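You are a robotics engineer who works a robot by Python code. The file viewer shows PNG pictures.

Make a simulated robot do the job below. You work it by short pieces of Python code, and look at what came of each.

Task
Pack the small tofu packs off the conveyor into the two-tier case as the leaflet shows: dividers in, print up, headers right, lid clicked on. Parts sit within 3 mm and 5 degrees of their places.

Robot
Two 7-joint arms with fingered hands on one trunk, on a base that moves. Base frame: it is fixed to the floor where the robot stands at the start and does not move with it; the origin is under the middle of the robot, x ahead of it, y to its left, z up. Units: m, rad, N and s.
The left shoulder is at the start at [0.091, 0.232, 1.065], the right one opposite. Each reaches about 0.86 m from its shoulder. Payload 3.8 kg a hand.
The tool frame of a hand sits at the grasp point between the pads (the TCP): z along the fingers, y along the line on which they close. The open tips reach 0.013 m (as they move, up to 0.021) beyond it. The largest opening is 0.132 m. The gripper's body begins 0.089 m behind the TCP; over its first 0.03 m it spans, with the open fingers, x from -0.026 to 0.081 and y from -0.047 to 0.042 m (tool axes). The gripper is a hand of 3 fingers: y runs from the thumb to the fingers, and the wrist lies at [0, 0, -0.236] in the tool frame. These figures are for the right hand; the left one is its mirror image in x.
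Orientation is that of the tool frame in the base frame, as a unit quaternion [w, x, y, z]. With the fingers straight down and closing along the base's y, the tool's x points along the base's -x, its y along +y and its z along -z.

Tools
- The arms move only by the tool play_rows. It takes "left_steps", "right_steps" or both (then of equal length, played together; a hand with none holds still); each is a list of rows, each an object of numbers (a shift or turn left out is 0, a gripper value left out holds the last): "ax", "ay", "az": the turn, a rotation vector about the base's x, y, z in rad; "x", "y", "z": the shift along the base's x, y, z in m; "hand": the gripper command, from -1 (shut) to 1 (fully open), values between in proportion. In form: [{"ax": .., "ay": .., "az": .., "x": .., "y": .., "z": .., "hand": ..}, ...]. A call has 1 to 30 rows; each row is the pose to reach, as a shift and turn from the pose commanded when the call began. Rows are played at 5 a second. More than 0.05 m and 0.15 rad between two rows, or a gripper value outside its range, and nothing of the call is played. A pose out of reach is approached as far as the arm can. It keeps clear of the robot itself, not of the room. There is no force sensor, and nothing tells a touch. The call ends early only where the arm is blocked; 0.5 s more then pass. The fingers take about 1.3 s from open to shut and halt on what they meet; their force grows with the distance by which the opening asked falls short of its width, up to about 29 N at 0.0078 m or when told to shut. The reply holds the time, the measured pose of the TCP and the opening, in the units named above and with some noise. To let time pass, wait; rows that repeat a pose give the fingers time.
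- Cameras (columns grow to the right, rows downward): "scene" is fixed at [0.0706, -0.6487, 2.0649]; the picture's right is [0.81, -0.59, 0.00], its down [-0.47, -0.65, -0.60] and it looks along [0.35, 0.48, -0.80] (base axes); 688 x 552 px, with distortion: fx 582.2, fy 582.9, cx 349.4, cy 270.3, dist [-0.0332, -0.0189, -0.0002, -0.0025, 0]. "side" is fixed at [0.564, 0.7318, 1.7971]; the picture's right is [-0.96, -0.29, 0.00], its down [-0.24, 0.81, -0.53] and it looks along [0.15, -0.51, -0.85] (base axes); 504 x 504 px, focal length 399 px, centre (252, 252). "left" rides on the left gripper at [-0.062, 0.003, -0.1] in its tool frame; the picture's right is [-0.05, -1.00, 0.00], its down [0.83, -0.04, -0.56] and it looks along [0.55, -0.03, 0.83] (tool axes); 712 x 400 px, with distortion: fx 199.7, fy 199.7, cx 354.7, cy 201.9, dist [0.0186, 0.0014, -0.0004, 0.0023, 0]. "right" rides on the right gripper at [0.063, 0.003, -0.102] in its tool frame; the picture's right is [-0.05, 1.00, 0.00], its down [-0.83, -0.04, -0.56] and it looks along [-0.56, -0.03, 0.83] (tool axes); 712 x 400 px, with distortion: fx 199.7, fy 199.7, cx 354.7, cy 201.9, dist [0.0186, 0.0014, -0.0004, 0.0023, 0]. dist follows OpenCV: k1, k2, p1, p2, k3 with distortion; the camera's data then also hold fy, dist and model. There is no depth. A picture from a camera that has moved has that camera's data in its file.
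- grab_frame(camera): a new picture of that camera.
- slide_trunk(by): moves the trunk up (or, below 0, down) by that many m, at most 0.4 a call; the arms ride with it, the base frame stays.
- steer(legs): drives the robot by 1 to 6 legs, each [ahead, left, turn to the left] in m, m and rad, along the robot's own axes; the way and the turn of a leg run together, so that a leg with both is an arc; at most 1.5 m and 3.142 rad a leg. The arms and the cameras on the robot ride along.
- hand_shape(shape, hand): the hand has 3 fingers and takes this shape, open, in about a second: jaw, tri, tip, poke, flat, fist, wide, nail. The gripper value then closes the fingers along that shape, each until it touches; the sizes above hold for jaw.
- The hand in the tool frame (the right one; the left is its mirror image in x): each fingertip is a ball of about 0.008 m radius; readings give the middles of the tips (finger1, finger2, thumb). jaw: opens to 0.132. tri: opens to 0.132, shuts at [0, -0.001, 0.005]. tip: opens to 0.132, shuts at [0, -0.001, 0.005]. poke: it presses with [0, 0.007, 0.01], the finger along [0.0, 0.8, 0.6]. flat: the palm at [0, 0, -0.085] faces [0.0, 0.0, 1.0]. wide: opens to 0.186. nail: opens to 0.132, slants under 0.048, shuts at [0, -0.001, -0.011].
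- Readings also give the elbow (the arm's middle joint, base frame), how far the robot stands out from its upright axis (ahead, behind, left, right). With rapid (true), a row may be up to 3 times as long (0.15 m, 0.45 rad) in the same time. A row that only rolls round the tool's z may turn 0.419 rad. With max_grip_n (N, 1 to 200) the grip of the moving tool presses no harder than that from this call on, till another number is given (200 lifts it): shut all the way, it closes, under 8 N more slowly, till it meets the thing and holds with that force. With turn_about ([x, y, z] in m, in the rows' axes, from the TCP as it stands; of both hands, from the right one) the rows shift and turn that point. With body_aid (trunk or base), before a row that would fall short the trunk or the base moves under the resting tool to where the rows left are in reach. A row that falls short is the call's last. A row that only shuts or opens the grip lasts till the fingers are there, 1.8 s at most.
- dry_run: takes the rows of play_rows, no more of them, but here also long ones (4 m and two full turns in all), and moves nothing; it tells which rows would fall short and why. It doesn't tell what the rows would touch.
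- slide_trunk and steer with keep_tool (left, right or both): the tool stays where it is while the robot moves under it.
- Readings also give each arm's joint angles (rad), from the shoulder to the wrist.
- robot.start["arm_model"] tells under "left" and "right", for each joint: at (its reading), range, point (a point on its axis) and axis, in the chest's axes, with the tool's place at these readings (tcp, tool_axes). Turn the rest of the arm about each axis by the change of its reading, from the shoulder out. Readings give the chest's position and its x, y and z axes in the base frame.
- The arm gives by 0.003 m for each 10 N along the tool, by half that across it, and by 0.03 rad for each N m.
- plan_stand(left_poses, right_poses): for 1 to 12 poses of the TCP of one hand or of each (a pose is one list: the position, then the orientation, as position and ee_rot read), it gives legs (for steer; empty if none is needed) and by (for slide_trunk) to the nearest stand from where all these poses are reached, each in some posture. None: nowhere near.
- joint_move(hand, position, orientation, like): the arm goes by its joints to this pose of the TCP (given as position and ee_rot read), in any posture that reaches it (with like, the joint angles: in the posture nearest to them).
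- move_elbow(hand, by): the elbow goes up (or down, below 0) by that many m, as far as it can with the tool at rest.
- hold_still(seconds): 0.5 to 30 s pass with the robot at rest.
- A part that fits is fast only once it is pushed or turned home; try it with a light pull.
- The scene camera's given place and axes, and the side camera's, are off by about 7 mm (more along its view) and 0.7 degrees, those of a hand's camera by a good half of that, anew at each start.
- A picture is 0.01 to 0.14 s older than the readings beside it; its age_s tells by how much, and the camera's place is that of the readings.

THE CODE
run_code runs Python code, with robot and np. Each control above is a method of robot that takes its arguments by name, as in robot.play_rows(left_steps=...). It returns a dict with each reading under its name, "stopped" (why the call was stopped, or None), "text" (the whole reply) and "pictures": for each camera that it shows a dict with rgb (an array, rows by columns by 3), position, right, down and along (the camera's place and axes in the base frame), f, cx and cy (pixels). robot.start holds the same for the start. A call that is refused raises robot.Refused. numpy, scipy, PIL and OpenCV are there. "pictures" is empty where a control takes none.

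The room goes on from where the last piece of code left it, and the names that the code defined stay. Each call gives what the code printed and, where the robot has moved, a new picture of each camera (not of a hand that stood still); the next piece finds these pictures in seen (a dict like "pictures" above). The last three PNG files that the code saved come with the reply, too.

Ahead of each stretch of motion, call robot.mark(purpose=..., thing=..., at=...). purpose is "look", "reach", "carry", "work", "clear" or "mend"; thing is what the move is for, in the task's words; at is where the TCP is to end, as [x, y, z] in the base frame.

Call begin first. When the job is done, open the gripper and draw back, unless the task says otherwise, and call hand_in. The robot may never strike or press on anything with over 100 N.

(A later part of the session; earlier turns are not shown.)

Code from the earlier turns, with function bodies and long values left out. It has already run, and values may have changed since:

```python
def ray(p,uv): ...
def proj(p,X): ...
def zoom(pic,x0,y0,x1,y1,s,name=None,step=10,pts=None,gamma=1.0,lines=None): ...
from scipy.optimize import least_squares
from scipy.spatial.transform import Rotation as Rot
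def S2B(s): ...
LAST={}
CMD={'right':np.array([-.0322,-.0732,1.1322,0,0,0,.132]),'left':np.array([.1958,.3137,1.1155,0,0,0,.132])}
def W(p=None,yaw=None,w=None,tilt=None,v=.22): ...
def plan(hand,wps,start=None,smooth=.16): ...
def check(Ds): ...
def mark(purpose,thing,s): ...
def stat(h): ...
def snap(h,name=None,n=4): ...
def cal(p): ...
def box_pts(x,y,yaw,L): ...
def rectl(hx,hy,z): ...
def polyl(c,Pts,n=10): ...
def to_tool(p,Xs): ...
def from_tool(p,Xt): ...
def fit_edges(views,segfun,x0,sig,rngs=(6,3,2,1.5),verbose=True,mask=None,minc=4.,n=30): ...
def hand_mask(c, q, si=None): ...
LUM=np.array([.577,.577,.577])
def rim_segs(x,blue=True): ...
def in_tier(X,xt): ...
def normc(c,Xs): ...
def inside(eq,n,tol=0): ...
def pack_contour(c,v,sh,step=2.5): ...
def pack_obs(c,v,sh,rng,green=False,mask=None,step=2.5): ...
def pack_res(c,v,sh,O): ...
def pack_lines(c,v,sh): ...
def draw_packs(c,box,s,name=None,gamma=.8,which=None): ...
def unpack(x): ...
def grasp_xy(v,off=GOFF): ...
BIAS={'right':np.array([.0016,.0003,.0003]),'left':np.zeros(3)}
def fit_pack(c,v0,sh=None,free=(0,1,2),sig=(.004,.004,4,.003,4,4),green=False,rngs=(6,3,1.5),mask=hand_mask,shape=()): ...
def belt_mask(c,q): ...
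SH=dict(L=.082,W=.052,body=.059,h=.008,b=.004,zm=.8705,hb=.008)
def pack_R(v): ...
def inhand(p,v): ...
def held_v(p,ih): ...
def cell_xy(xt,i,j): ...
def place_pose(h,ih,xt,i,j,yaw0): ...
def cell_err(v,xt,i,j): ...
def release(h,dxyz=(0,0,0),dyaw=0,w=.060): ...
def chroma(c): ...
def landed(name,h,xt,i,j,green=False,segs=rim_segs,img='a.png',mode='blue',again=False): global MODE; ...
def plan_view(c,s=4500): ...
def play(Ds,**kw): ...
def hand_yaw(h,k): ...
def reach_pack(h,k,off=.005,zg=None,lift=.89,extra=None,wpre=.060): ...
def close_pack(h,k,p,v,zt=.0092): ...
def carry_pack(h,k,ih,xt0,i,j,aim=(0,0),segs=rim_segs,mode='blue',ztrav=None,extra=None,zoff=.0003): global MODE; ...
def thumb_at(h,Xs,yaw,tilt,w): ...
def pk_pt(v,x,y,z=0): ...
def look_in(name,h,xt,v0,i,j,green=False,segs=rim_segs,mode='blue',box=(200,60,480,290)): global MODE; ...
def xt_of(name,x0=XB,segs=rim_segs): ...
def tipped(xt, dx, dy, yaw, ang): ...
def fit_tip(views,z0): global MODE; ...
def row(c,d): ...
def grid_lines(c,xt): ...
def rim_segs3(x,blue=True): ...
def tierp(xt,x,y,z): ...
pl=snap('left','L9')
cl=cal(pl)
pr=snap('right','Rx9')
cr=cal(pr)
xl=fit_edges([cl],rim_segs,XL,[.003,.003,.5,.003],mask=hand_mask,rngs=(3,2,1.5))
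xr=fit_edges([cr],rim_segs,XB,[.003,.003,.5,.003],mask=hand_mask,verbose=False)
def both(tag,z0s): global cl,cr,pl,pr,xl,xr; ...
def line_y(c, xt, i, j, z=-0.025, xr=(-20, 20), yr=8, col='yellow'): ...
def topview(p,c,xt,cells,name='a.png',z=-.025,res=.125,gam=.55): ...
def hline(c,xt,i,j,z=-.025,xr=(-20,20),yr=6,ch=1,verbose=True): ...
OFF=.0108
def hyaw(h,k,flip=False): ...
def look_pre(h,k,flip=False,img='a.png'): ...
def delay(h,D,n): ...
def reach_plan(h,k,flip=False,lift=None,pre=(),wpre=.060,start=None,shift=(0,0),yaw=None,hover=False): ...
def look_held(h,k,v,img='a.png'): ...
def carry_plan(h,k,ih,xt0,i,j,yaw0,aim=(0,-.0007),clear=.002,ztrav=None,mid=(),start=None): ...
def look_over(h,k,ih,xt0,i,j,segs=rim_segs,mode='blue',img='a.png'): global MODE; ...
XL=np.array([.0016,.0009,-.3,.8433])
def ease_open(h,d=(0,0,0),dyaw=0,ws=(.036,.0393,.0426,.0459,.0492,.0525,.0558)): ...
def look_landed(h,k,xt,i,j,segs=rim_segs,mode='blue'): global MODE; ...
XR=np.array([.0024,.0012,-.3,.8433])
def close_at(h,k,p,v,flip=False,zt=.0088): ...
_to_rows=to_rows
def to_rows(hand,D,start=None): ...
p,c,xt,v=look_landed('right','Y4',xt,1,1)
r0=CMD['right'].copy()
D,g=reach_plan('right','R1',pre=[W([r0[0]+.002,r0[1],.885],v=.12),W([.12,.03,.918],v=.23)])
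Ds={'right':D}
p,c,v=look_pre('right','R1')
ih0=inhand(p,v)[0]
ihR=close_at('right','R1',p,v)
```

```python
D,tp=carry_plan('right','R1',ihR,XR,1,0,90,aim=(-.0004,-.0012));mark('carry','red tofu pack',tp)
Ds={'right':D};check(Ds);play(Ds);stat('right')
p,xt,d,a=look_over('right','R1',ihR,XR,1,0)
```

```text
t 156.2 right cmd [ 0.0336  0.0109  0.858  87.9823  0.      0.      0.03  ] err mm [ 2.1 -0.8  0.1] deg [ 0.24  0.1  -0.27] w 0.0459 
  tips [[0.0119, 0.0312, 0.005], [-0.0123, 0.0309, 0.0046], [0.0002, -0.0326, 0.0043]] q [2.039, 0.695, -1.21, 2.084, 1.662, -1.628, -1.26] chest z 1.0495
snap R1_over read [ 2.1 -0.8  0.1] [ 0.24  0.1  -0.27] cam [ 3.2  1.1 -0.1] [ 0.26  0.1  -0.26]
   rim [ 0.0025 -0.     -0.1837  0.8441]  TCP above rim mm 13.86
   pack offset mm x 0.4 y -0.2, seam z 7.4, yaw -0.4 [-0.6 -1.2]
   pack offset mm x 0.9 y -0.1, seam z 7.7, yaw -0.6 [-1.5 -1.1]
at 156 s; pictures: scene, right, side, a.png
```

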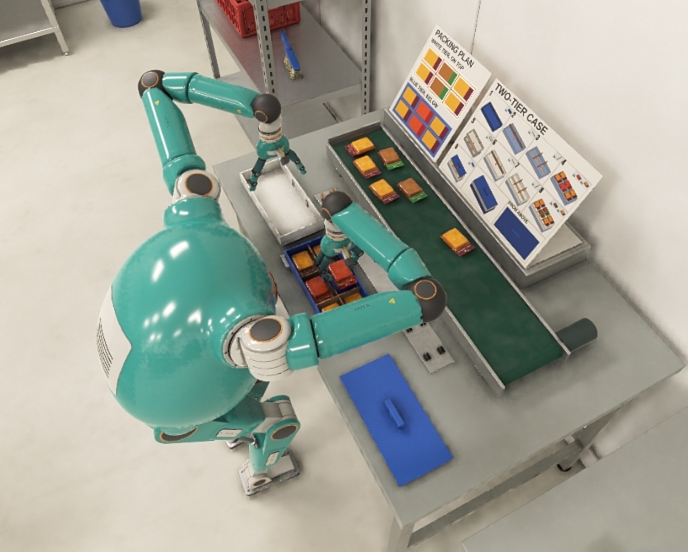

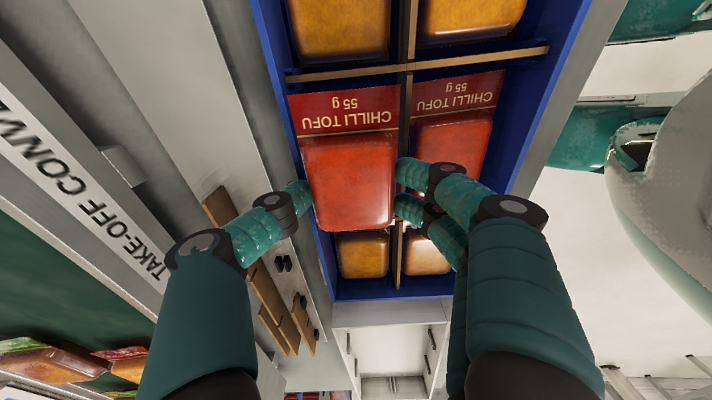

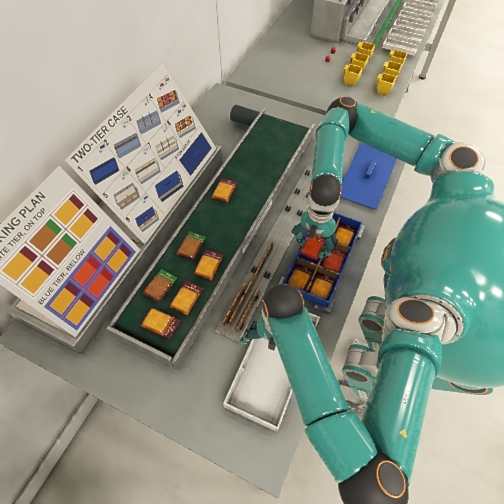

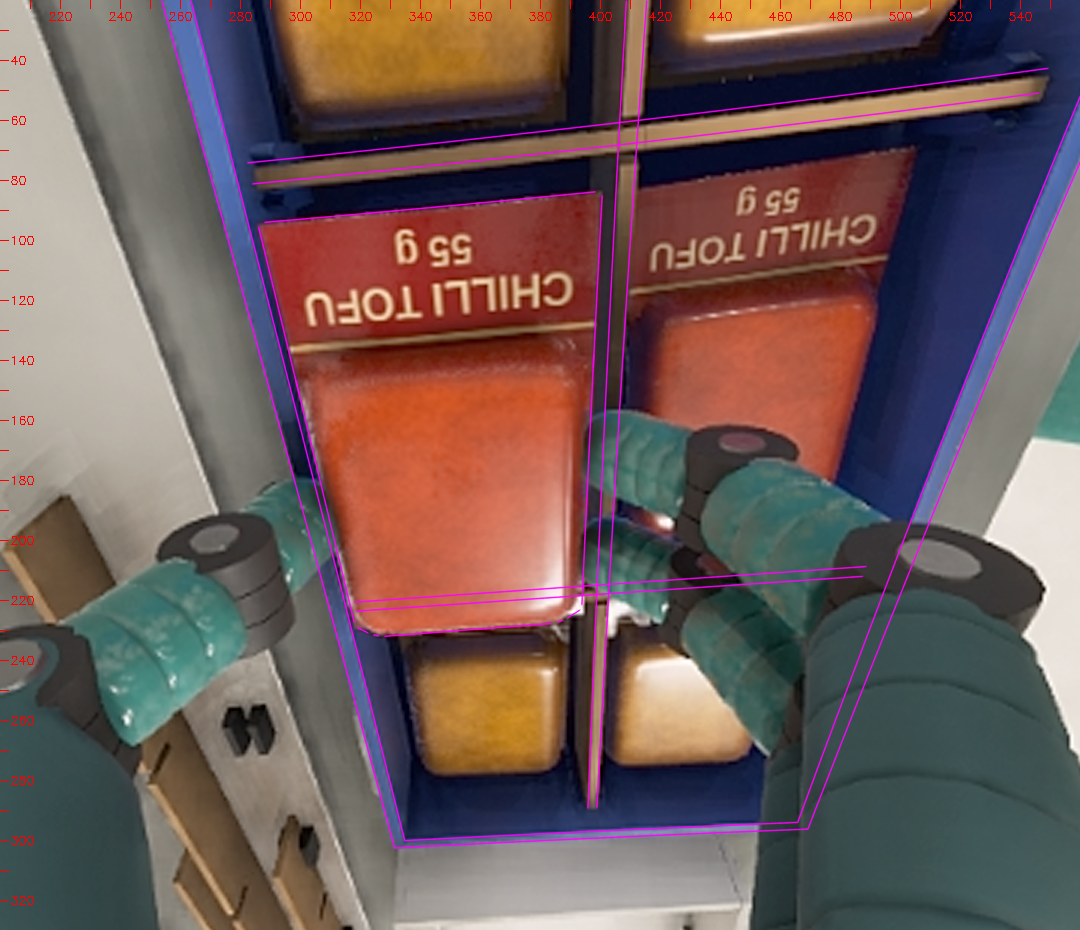

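```python
ease_open('right',(-.7,0,0),dyaw=.8)
p,c,xt,v=look_landed('right','R1',xt,1,0);topview(p,c,xt,[(1,0),(-1,0)],'b.png')
```

```text
took 1.9 s, w 0.0552
snap R1_in read [ 1.4 -0.1 -0.2] [ 0.32  0.02 -0.08] cam [2.6 0.9 0.4] [ 0.31  0.09 -0.05]
   rim [ 0.0025  0.0011 -0.1637  0.8439]  TCP above rim mm 13.73
   n 118 res 0.17
   pack offset mm x 0.3 y 4.8, seam z -24.8, yaw -5.2 []
at 158 s; pictures: scene, right, side, a.png, b.png
```

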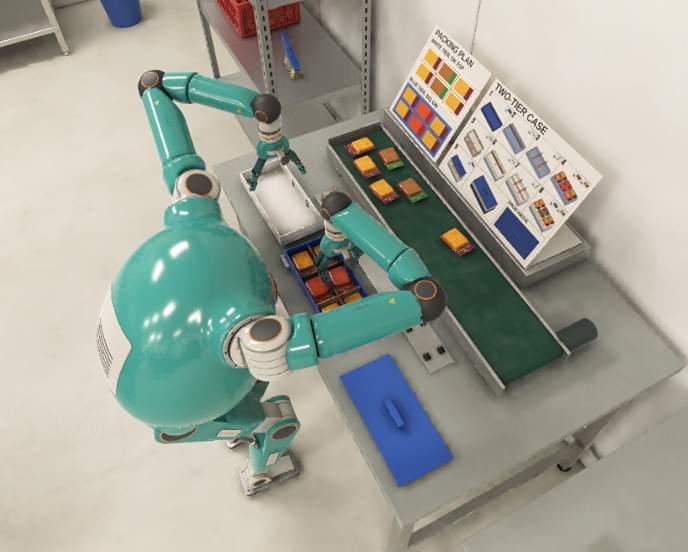

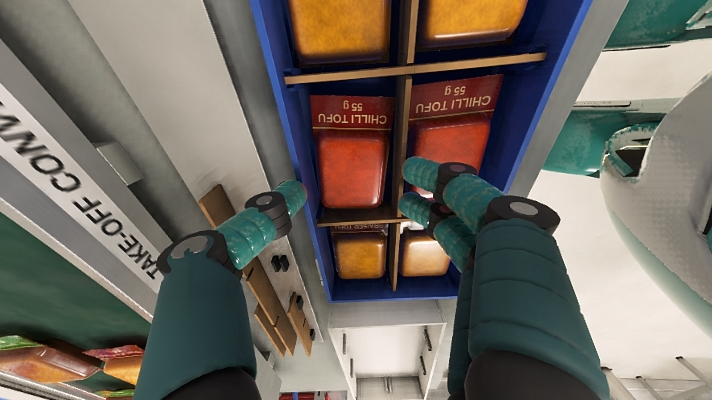

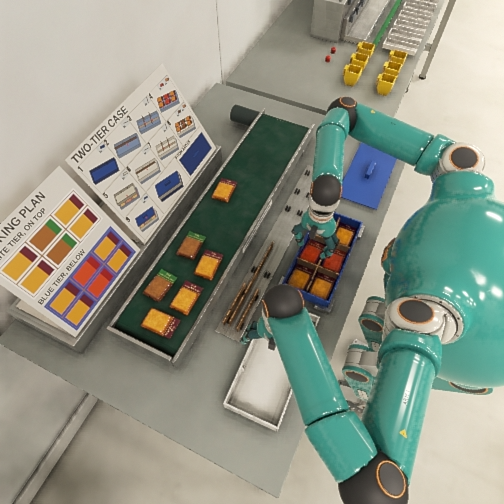

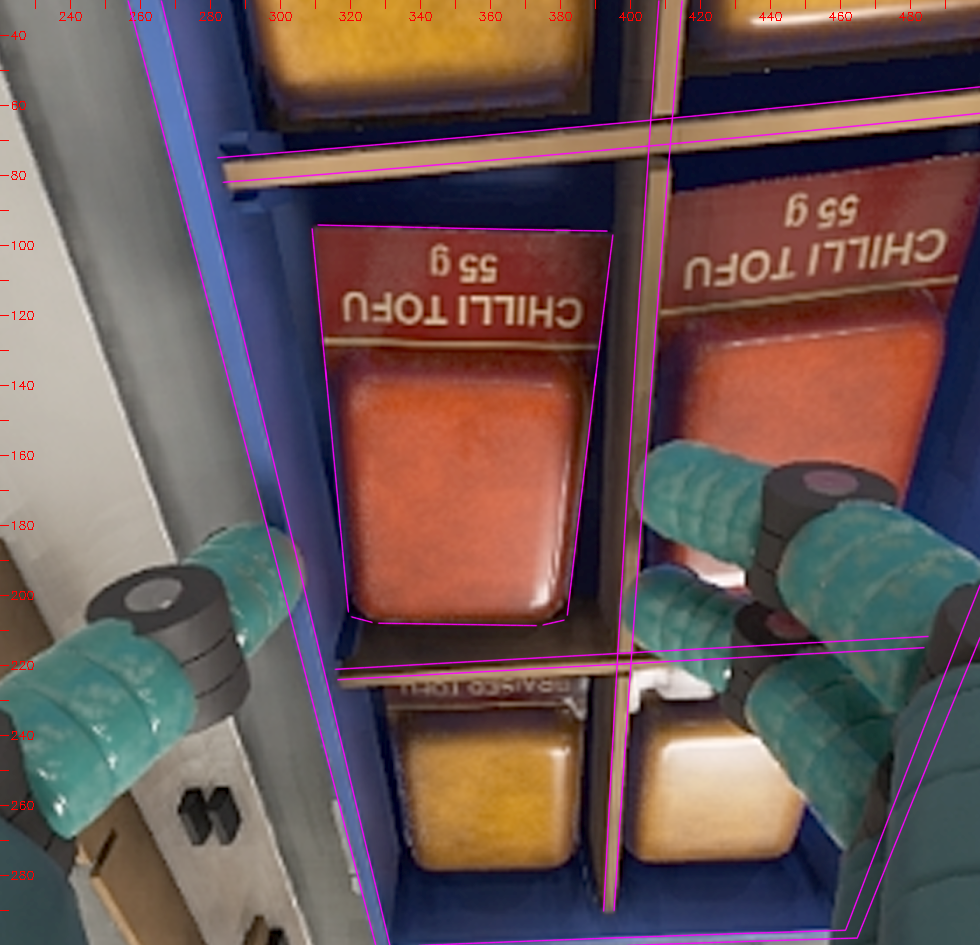

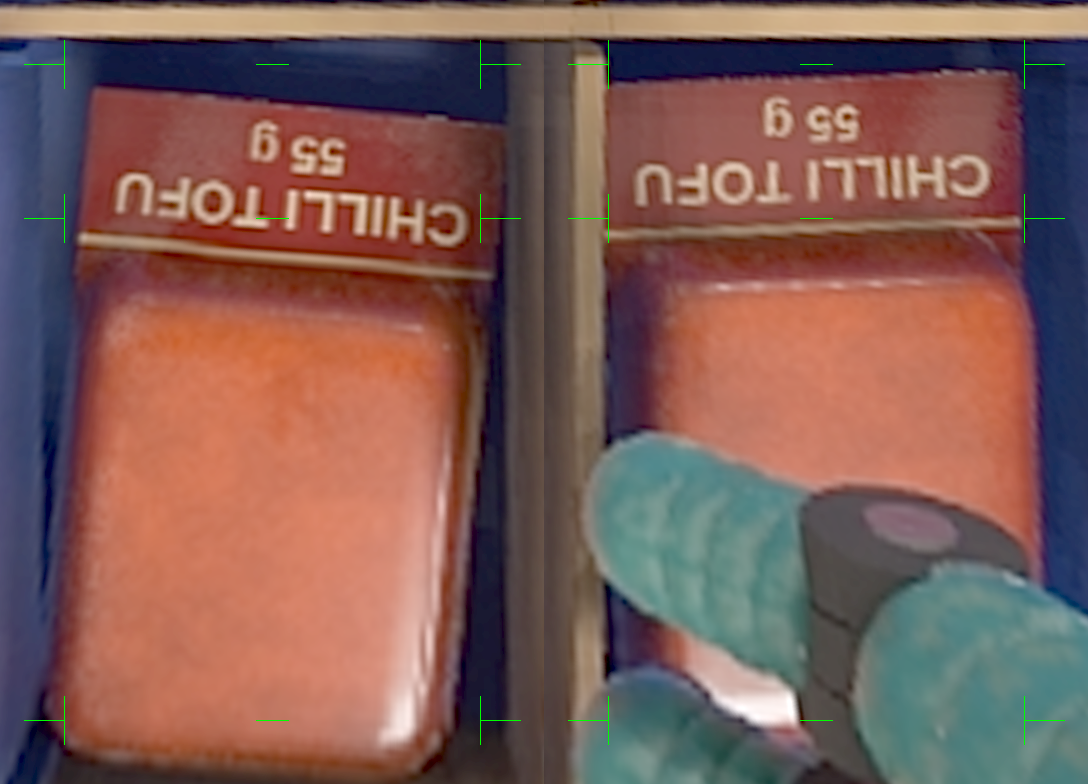

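```python
def tipped(xt,dx,dy,yaw,ang):
    xy=box_pts(xt[0],xt[1],xt[2],[[CELL[0]*.0325+dx,CELL[1]*.095+dy,0]])[0,:2];yw=xt[2]+yaw
    piv=np.array([0,-.0175,-.009]);Rz=Rot.from_euler('z',yw,degrees=True);Rx=Rot.from_euler('x',ang,degrees=True)
    o=np.r_[xy,xt[3]-.025]+Rz.apply(piv-Rx.apply(piv));return np.array([o[0],o[1],yw,o[2],0,ang])
CELL=(1,0);XR=np.array([.0025,.0010,-.22,.8437])
a0=tierp(XR,29.8,-27.5,-13)-BIAS['right'];a1=tierp(XR,29.8,-29.7,-18.6)-BIAS['right']
t0=thumb_at('right',a0,90,(0,0),.132);t1=thumb_at('right',a1,90,(0,0),.132);print(t0,t1)
r0=CMD['right'].copy()
Dr=plan('right',[W([r0[0]-.003,r0[1],.874],v=.1),W(t0+[0,0,.042],yaw=90,w=.132,v=.12),W(t0+[0,0,.003],v=.06),W(t0,v=.03),W(t1,v=.012)],smooth=.1)
lt=thumb_at('left',tierp(XL,28.5,51,.8),-90,(0,0),.132);print(lt)
Dl=plan('left',[W(lt+[0,.03,.04],yaw=-90),W(lt+[0,.003,.004],v=.08),W(lt,v=.04)],smooth=.12)
mark('mend','red tofu pack',t1);print(len(Dr),len(Dl))
Ds={'right':Dr,'left':Dl};check(Ds);play(Ds);stat('right');stat('left')
def both(tag,z0s,xL=XL,xR=XR,segs=rim_segs):
    global pl,cl,pr,cr,xl,xr
    pl=snap('left','L'+tag);cl=cal(pl);pr=snap('right','Rx'+tag);cr=cal(pr)
    xl=fit_edges([cl],segs,xL,[.003,.003,.5,.003],mask=hand_mask,rngs=(3,2,1.5),verbose=False);print(xl)
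    xr=fit_edges([cr],segs,xR,[.003,.003,.5,.003],mask=hand_mask,rngs=(3,2,1.5),verbose=False);print(xr)
    for z0 in z0s: z=fit_tip([(cl,xl),(cr,xr)],z0);print('pack',z)
    for p_,c_,x_,nm in((pl,cl,xl,'a.png'),(pr,cr,xr,'b.png')):
        u=proj(c_,S2B(tierp(x_,CELL[0]*32.5,CELL[1]*95,-15)[None]))[0]
        zoom(p_,u[0]-90,u[1]-100,u[0]+90,u[1]+100,5,nm,gamma=.6,lines=pack_lines(c_,tipped(x_,*z),SH)+grid_lines(c_,x_))
    print('left thumb',in_tier(from_tool(pl,LAST['left_fingertips']),xl).round(1)[2]);print('right thumb',in_tier(from_tool(pr,LAST['right_fingertips']),xr).round(1)[2]);return z
z=both('11',[[.0003,.0048,-5.2,10],[.0003,.0048,-5.2,14]])
```

```text
[-0.0439 -0.0269  0.8344] [-0.0439 -0.0291  0.8288]
[0.1049 0.0518 0.8481]
13 12
t 160.9 right cmd [-0.0439 -0.0291  0.8288 90.      0.      0.      0.132 ] err mm [ 1.8  0.6 -0.3] deg [-0.15 -0.17 -0.08] w 0.131 
  tips [[0.0123, 0.0733, 0.0051], [-0.012, 0.0739, 0.0045], [0.0001, -0.0755, 0.0037]] q [1.991, 0.731, -1.265, 2.403, 1.602, -1.578, -1.033] chest z 1.0516
t 160.9 left cmd [  0.1049   0.0518   0.8481 -90.       0.       0.       0.132 ] err mm [-0.  -0.3  1.1] deg [-0.01  0.16  0.24] w 0.1316 
  tips [[-0.0118, 0.0738, 0.0066], [0.0116, 0.0733, 0.0043], [0.0004, -0.0749, 0.0043]] q [1.958, 0.885, -1.211, 2.0, -1.508, 1.616, -1.585] chest z 1.0516
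snap L11 read [-0.  -0.3  1.1] [-0.01  0.16  0.24] cam [-1.5 -0.8  1.8] [-0.03  0.21  0.27]
snap Rx11 read [ 1.8  0.6 -0.3] [-0.15 -0.17 -0.08] cam [2.3 0.6 2.4] [-0.08 -0.12 -0.03]
[ 0.0025  0.0002 -0.2876  0.8438]
[ 0.0023 -0.0005 -0.4074  0.8442]
pack [ 0.0005  0.0032 -6.0563  5.295 ]
pack [ 0.0005  0.0032 -5.8966  5.3726]
left thumb [26.4 51.3  1.7]
right thumb [ 31.6 -27.9 -17.8]
at 161 s; pictures: scene, right, left, side, a.png, b.png
```

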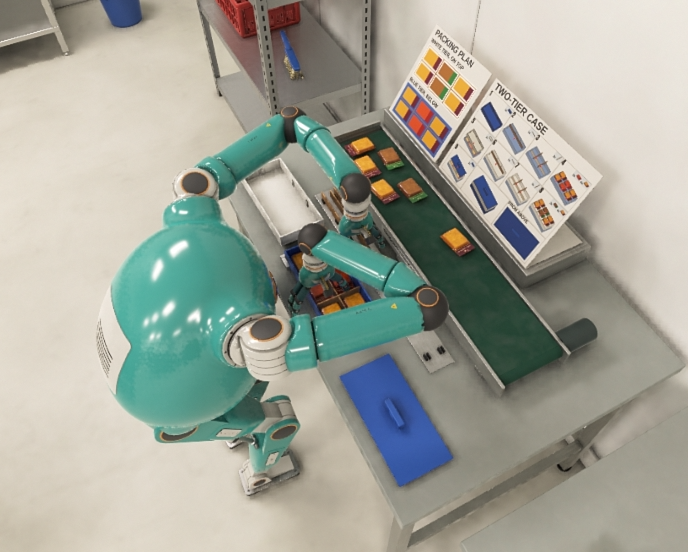

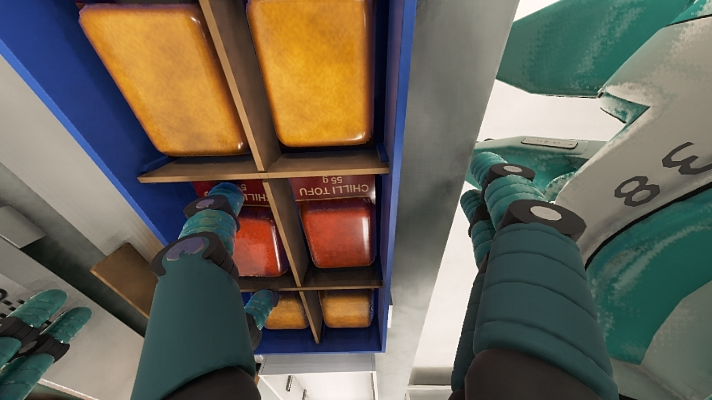

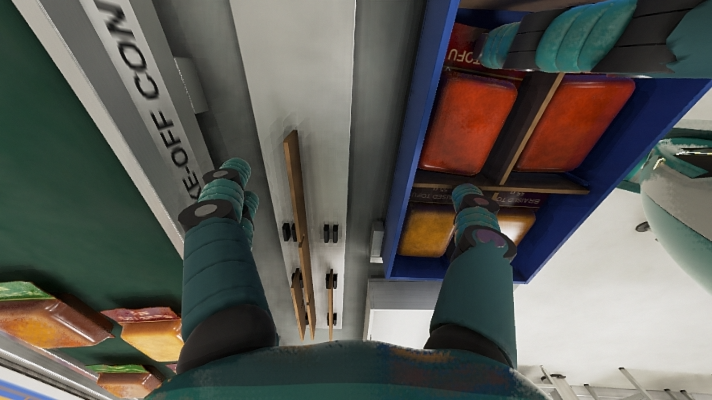

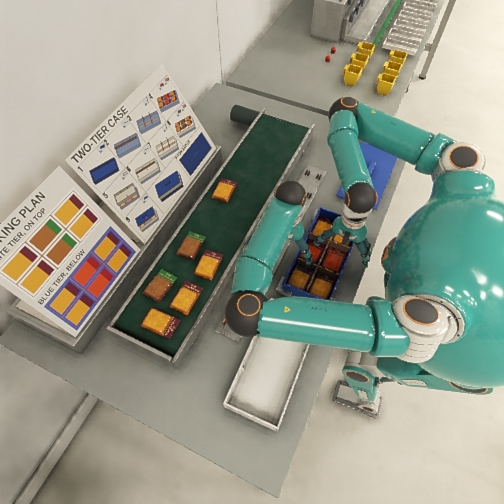

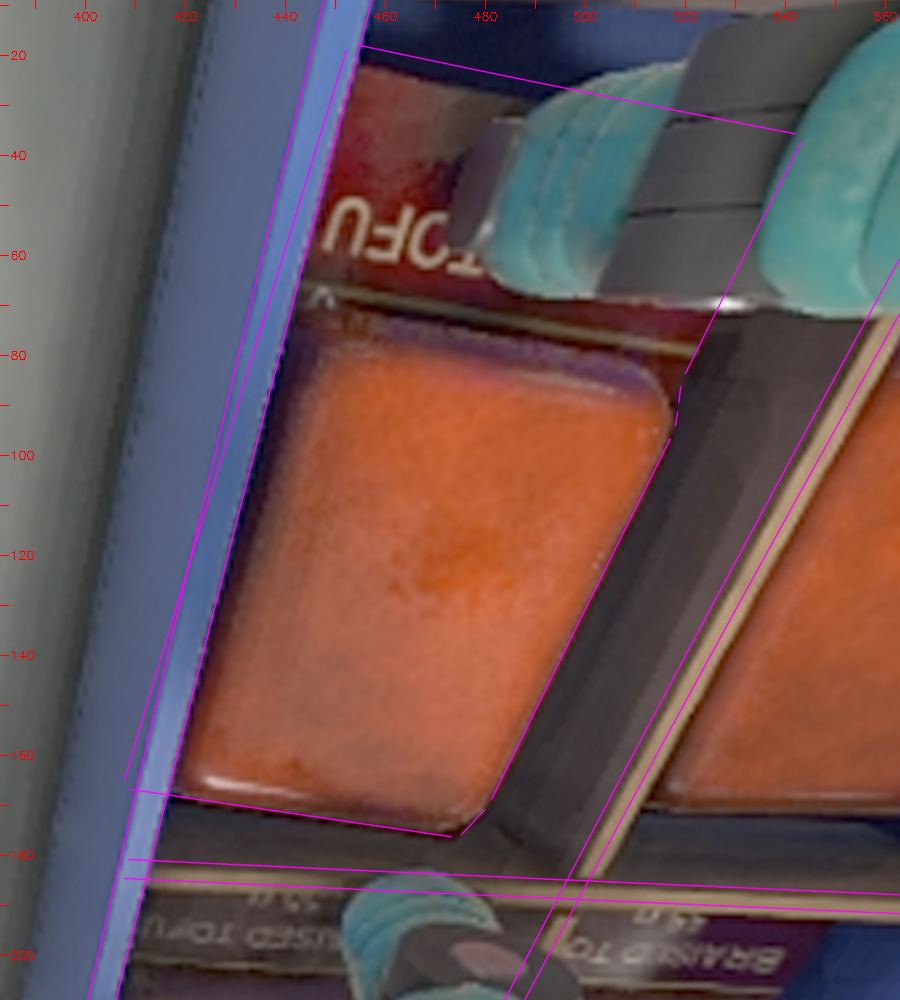

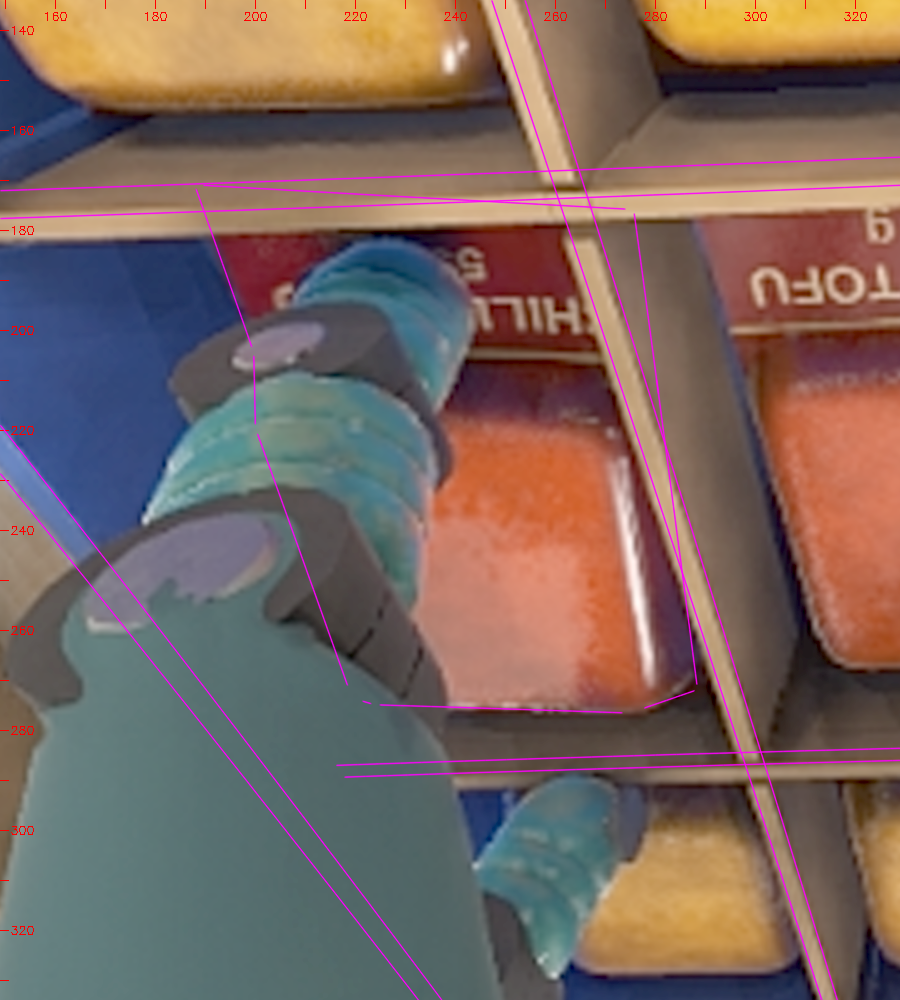

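```python
def div_segs(x,cross=(-1,1),long=True,pol=None):
    S=[];pol=LUM if pol is None else pol
    R_=[(0,j*.0475,.060,.0015) for j in cross]+([(0,0,.0015,.138)] if long else [])
    for cx,cy,hx,hy in R_:
        o=box_pts(x[0],x[1],x[2],np.array(rectl(hx,hy,x[3]-.0083))+[cx,cy,0])
        S+=[(o[k],o[k+1],pol) for k in range(4) if np.linalg.norm(o[k]-o[k+1])>.05]
    return S
def full_segs(x): return rim_segs(x)+div_segs(x,long=False)
for c_,x0 in((cl,XL+[0,.0005,0,0]),(cr,XR+[0,.001,0,0])):print(fit_edges([c_],full_segs,x0,[.003,.003,.5,.003],mask=hand_mask,rngs=(3,2,1.5)))
z=both('11b',[[.0003,.0040,-5.2,5]],XL+[0,.0005,0,0],XR+[0,.001,0,0],full_segs)
```

```text
segs [(0, 19, -0.01), (2, 13, -0.12), (3, 14, 0.34), (4, 19, -0.01), (6, 10, -0.48), (7, 12, 0.3), (9, 3, 0.31), (10, 24, 0.01), (11, 25, -0.08)]
[ 0.0023  0.0016 -0.2792  0.8431]
  segs [(0, 9, -0.03), (2, 25, 0.12), (3, 27, 0.66), (4, 9, -0.07), (6, 24, -0.45), (7, 25, 0.57), (8, 30, -0.0), (9, 30, 0.0), (10, 21, 0.82), (11, 22, -0.89)]
[ 0.0023  0.0019 -0.3537  0.8441]
snap L11b read [-0.  -0.3  1.1] [-0.01  0.16  0.24] cam [-1.5 -0.8  1.8] [-0.03  0.21  0.27]
snap Rx11b read [ 1.8  0.6 -0.3] [-0.15 -0.17 -0.08] cam [2.3 0.6 2.4] [-0.08 -0.12 -0.03]
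[ 0.0023  0.0016 -0.2762  0.8431]
[ 0.0023  0.0019 -0.3553  0.8441]
pack [-0.0003  0.0026 -4.9028  3.2713]
left thumb [26.6 49.8  2.3]
right thumb [ 31.5 -30.4 -17.8]
at 161 s; pictures: a.png, b.png
```

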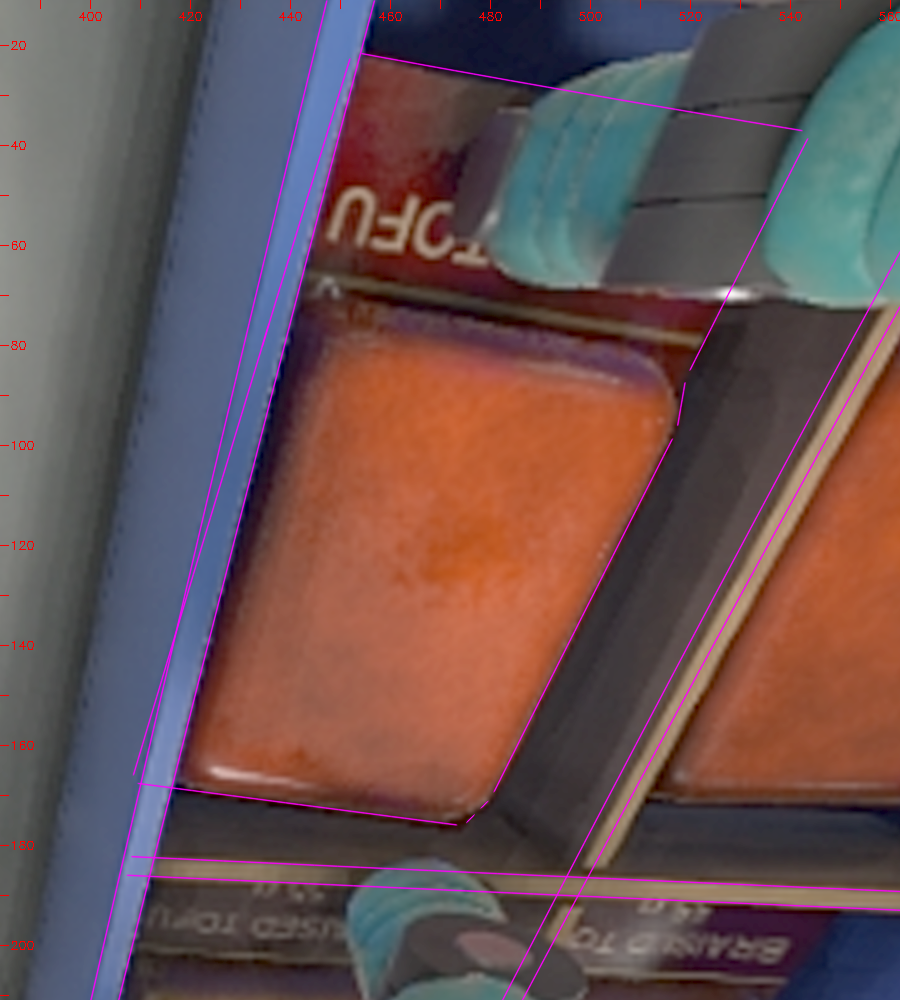

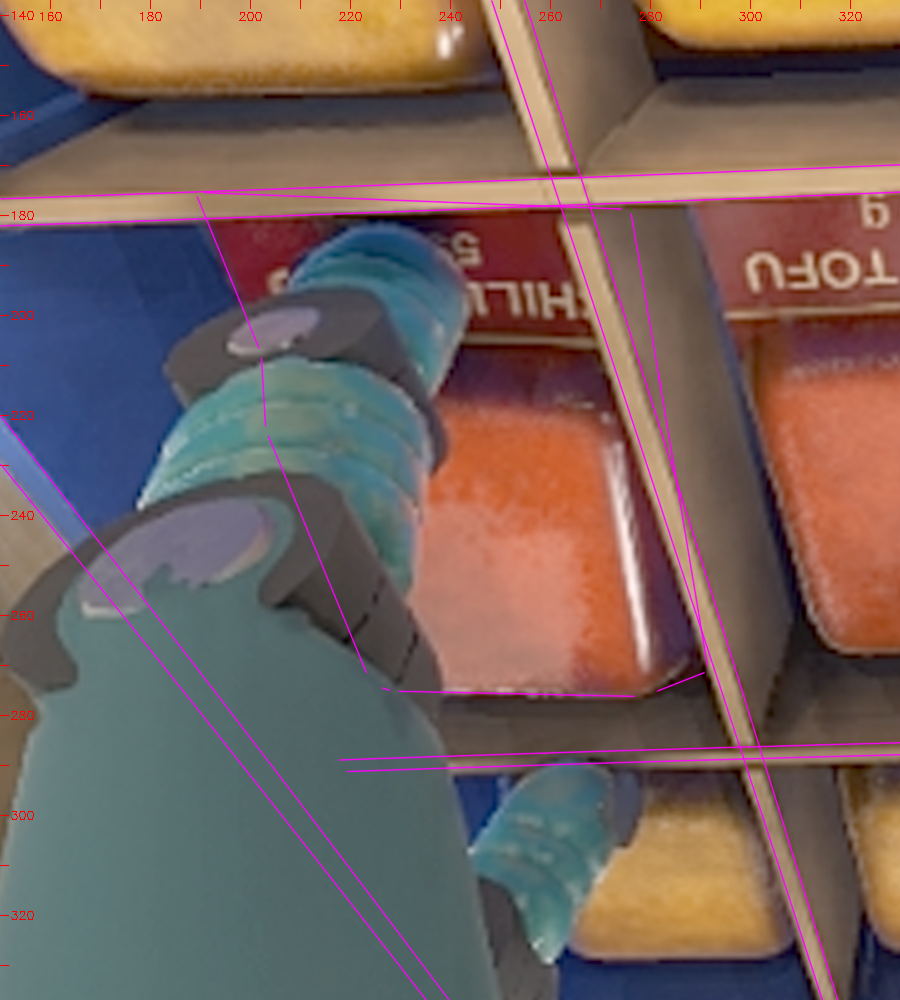

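```python
l0=CMD['left'].copy();r0=CMD['right'].copy()
Dr=np.array([row(r0,d) for d in [(0,-.6,-1),(0,-1.2,-2),(0,-1.7,-3),(0,-1.7,-3),(0,-1.7,-3),(.9,-2.4,-3),(1.8,-3.1,-3),(2.7,-3.8,-3)]])
Dl=np.array([row(l0,d) for d in [(.5,-1,-.6),(1,-2,-1.2),(1.4,-3.5,-1.4),(1.4,-6,-1.5),(1.4,-7.8,-1.5),(.4,-8.8,-1.5),(-.7,-9.8,-1.4),(-1.8,-10.7,-1.3)]])
mark('mend','red tofu pack',Dl[-1,:3])
play({'left':Dl,'right':Dr});stat('right');stat('left')
XL2=np.array([.0021,.0014,-.28,.8432]);XR2=np.array([.0023,.0018,-.33,.844])
z=both('12',[[0,.002,-3,11],[0,.0005,-1,14]],XL2,XR2,full_segs)
```

```text
t 162.9 right cmd [-0.0412 -0.0329  0.8258 90.      0.      0.      0.132 ] err mm [ 0.9 -0.5  1.9] deg [-0.15 -0.17 -0.08] w 0.13 
  tips [[0.0123, 0.0733, 0.0051], [-0.012, 0.0739, 0.0045], [0.0001, -0.0755, 0.0037]] q [1.981, 0.749, -1.269, 2.41, 1.59, -1.576, -1.044] chest z 1.0516
t 162.9 left cmd [  0.1031   0.0411   0.8468 -90.       0.       0.       0.132 ] err mm [ 0.2 -0.8 -0.2] deg [-0.11  0.4   0.08] w 0.1315 
  tips [[-0.0118, 0.0738, 0.0066], [0.0116, 0.0733, 0.0043], [0.0004, -0.0749, 0.0043]] q [1.963, 0.852, -1.215, 1.981, -1.513, 1.616, -1.574] chest z 1.0516
snap L12 read [ 0.2 -0.8 -0.2] [-0.11  0.4   0.08] cam [-1.3  1.8  1.3] [-0.11  0.27  0.03]
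snap Rx12 read [ 0.9 -0.5  1.9] [-0.15 -0.17 -0.08] cam [2.  1.  1.8] [-0.1  -0.3  -0.05]
[ 0.0018  0.0005 -0.2931  0.8435]
[ 0.0016  0.0024 -0.2583  0.8448]
pack [ 0.0013  0.0013 -3.715  11.1506]
pack [-0.     -0.0001  1.4766 11.9634]
left thumb [25.5 41.5 -0. ]
right thumb [ 34.3 -35.1 -20.5]
at 163 s; pictures: scene, right, left, side, a.png, b.png
```

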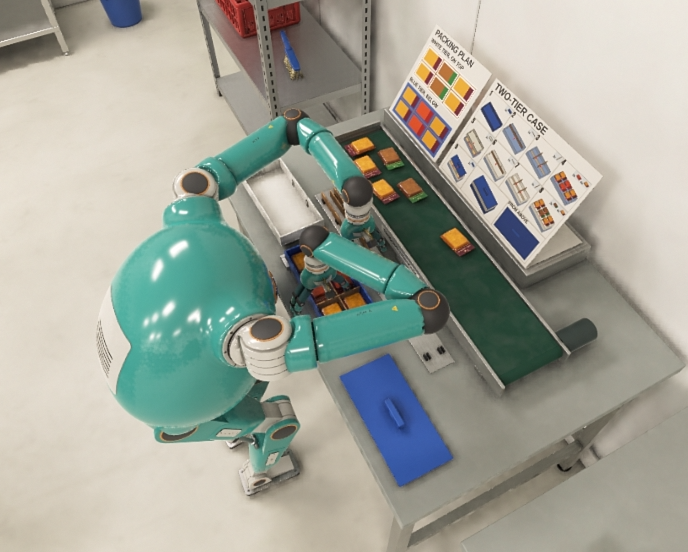

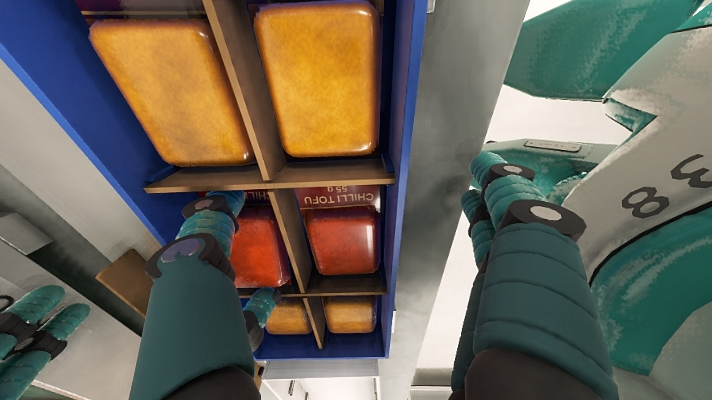

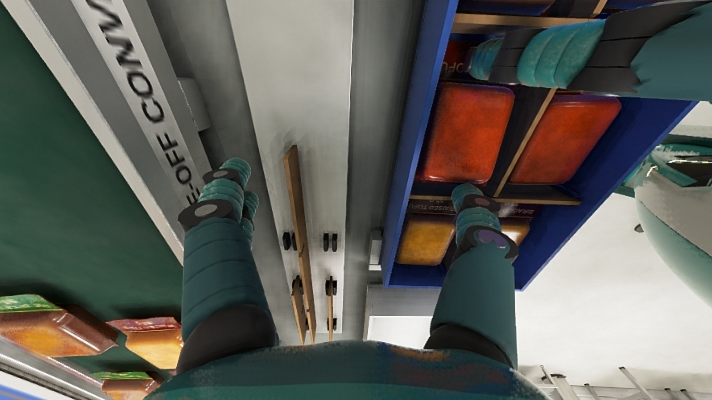

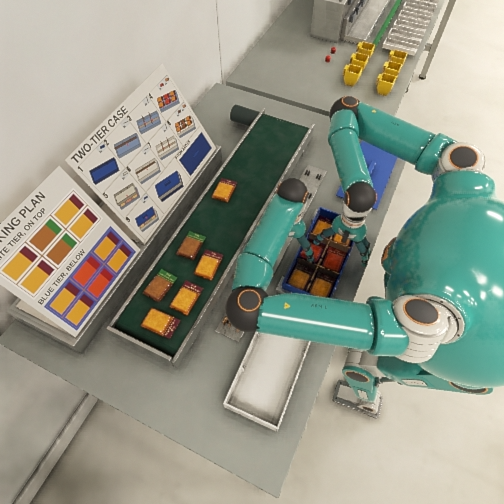

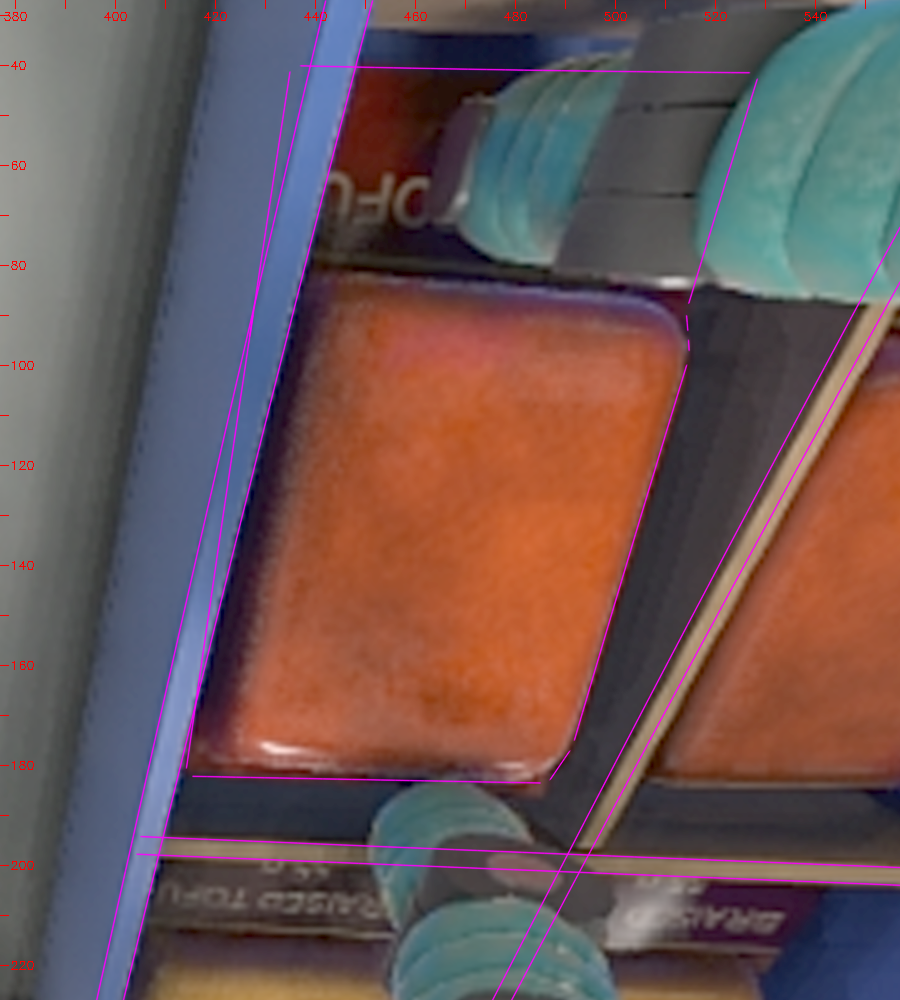

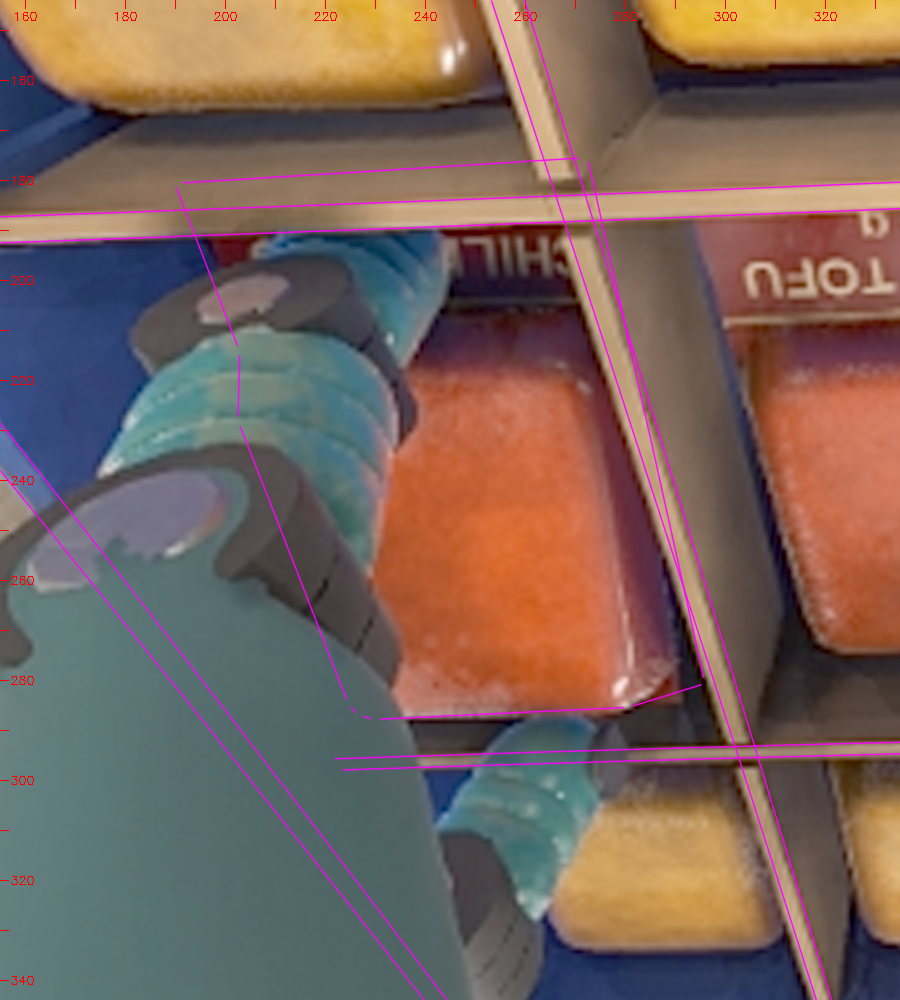

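```python
def pk3(v,P): return np.array(P)*1e-3@pack_R(v).T+[v[0],v[1],v[3]]
def fit_pts(obs,z0):
    # obs: (camera, tier, kind, pack geometry, pixels)
    def f(z):
        r=[]
        for c_,x_,kind,G,q in obs:
            X=S2B(pk3(tipped(x_,*z),G))
            if kind=='pt':r+=list((proj(c_,X)-q).ravel())
            else:
                n=np.cross(X[0]-c_['position'],X[1]-c_['position']);r+=list(ray(c_,np.array(q,float))@n/np.linalg.norm(n)*c_['f'])
        return np.array(r)
    so=least_squares(f,z0,x_scale=[.001,.001,1,1]);return so.x,so.fun
YL=[[-26,-21.7,0],[26,-21.7,0]]
obs=[(cl,xl,'pt',[[-26,41,0]],[[485.8,186.2]]),(cr,xr,'pt',[[-26,41,0]],[[291,284]]),(cl,xl,'ln',YL,[[442,78.8],[486,81.6]]),(cr,xr,'ln',YL,[[246,204.4],[270,204.0]])]
z,r=fit_pts(obs,[.001,.001,-2,12]);print(z,r.round(1))
def ylines(c_,v): return polyl(c_,pk3(v,YL),10)
zoom(pl,420,25,540,200,5.5,'a.png',gamma=.5,lines=pack_lines(cl,tipped(xl,*z),SH));zoom(pr,210,180,320,300,8,'b.png',gamma=.5,lines=pack_lines(cr,tipped(xr,*z),SH));
```

```text
[ 0.0012 -0.0002 -0.687  15.6869] [ 0.1 -1.1 -0.   0.4 -0.4 -0.3  1.   0.8]
at 163 s; pictures: a.png, b.png
```

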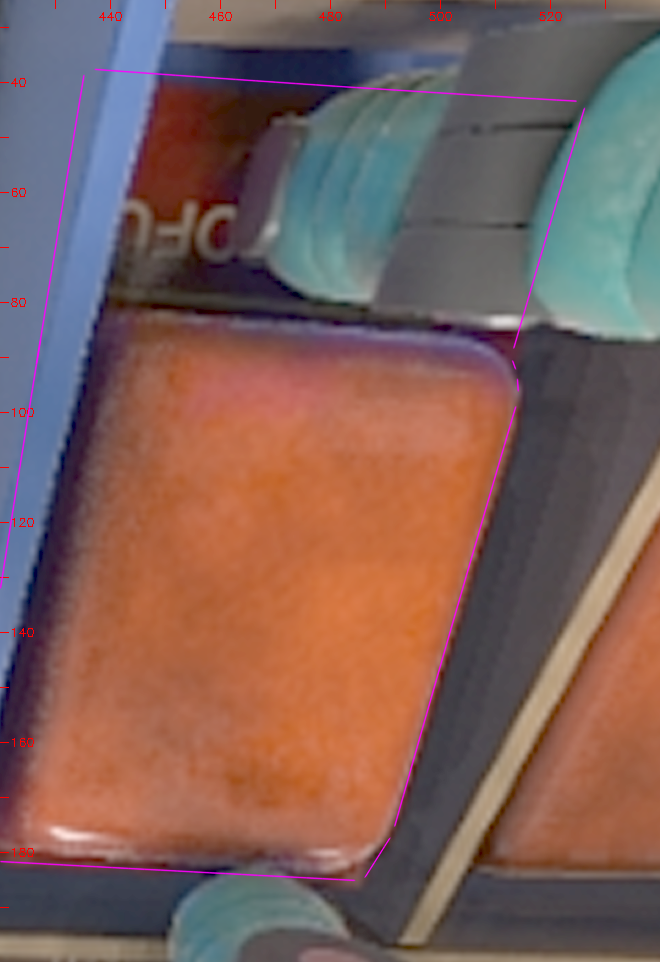

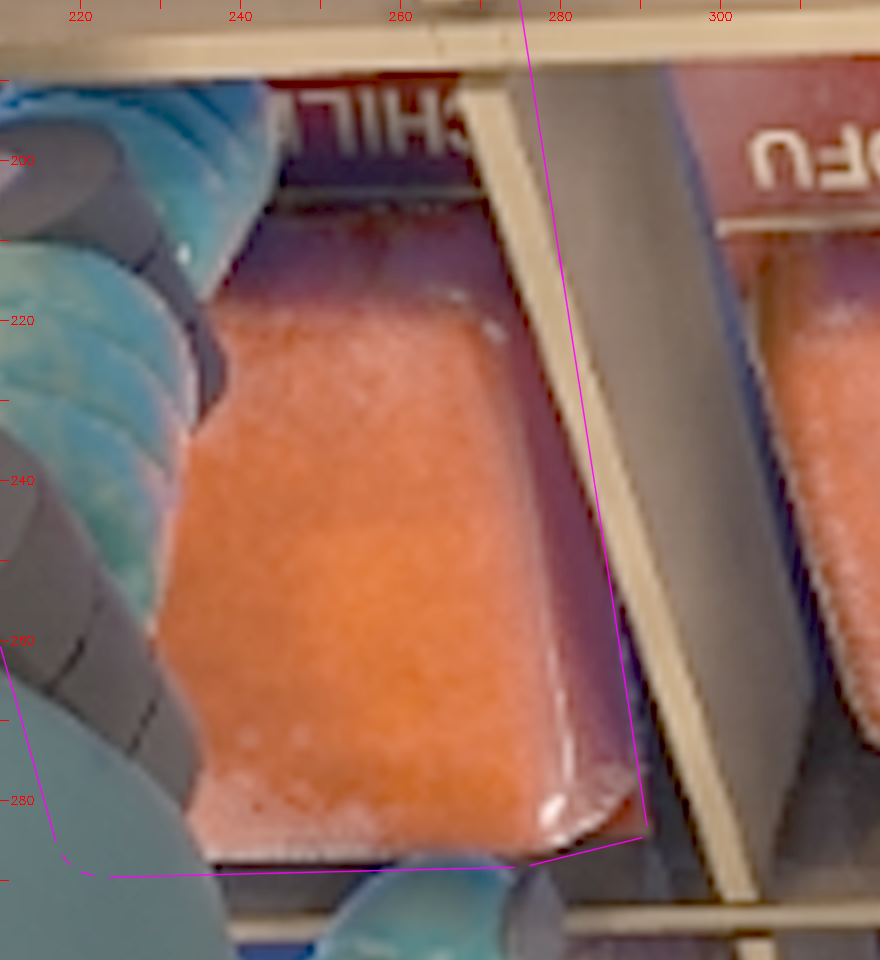

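```python
l0=CMD['left'].copy();r0=CMD['right'].copy()
Dr1=np.array([row(r0,d) for d in [(0,.3,.9),(0,.9,2.3),(0,1.6,4),(0,2,7)]])
Dl1=np.array([row(l0,d) for d in [(0,0,0),(0,.4,0),(0,1.5,.3),(0,3,2)]])
Dr2=plan('right',[W(r0[:3]+[0,.002,.036],v=.09),W([-.005,-.045,.895],w=.09,v=.12)],start=Dr1[-1],smooth=.08)
Dl2=plan('left',[W(l0[:3]+[-.004,.012,.03],v=.09),W([.06,.16,.905],v=.2)],start=Dl1[-1],smooth=.08)
mark('clear','red tofu pack',[-.005,-.045,.895])
Ds={'left':np.vstack([Dl1,Dl2]),'right':np.vstack([Dr1,Dr2])};check(Ds);play(Ds);stat('right');stat('left')
p=snap('right','blue_done');c=cal(p);xt=fit_edges([c],full_segs,XR,[.003,.003,.5,.003],mask=hand_mask,rngs=(3,2,1.5));print(xt)
topview(p,c,xt,[(1,0),(-1,0)],'b.png');topview(p,c,xt,[(1,-1),(-1,-1)],'c.png');zoom(p,160,20,520,330,3,'a.png',gamma=.7,lines=grid_lines(c,xt));
```

```text
t 165.4 right cmd [-0.005 -0.045  0.895 90.     0.     0.     0.09 ] err mm [ 2.9 -0.5  1. ] deg [-0.07 -0.09  0.08] w 0.0935 
  tips [[0.0127, 0.0518, 0.0054], [-0.0117, 0.053, 0.0048], [-0.0005, -0.0573, 0.0048]] q [2.079, 0.864, -1.112, 2.304, 1.812, -1.658, -1.216] chest z 1.0486
t 165.4 left cmd [  0.06    0.16    0.905 -90.      0.      0.      0.132] err mm [-1.1 -1.4  0.5] deg [-0.19  0.31  0.24] w 0.1316 
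  tips [[-0.0118, 0.0738, 0.0066], [0.0116, 0.0733, 0.0043], [0.0002, -0.0756, 0.004]] q [1.963, 1.283, -1.063, 2.274, -1.297, 1.663, -1.667] chest z 1.0486
snap blue_done read [ 2.9 -0.5  1. ] [-0.07 -0.09  0.08] cam [3.4 1.4 0.1] [-0.05 -0.18  0.01]
  segs [(0, 27, 0.07), (2, 24, 0.23), (3, 29, 0.55), (4, 29, 0.0), (6, 28, -0.12), (7, 30, 0.11), (8, 30, -0.09), (9, 30, 0.01), (10, 30, 0.57), (11, 19, -0.67)]
[ 0.0029  0.0012 -0.1904  0.8436]
at 165 s; pictures: scene, right, left, side, b.png, c.png, a.png
```

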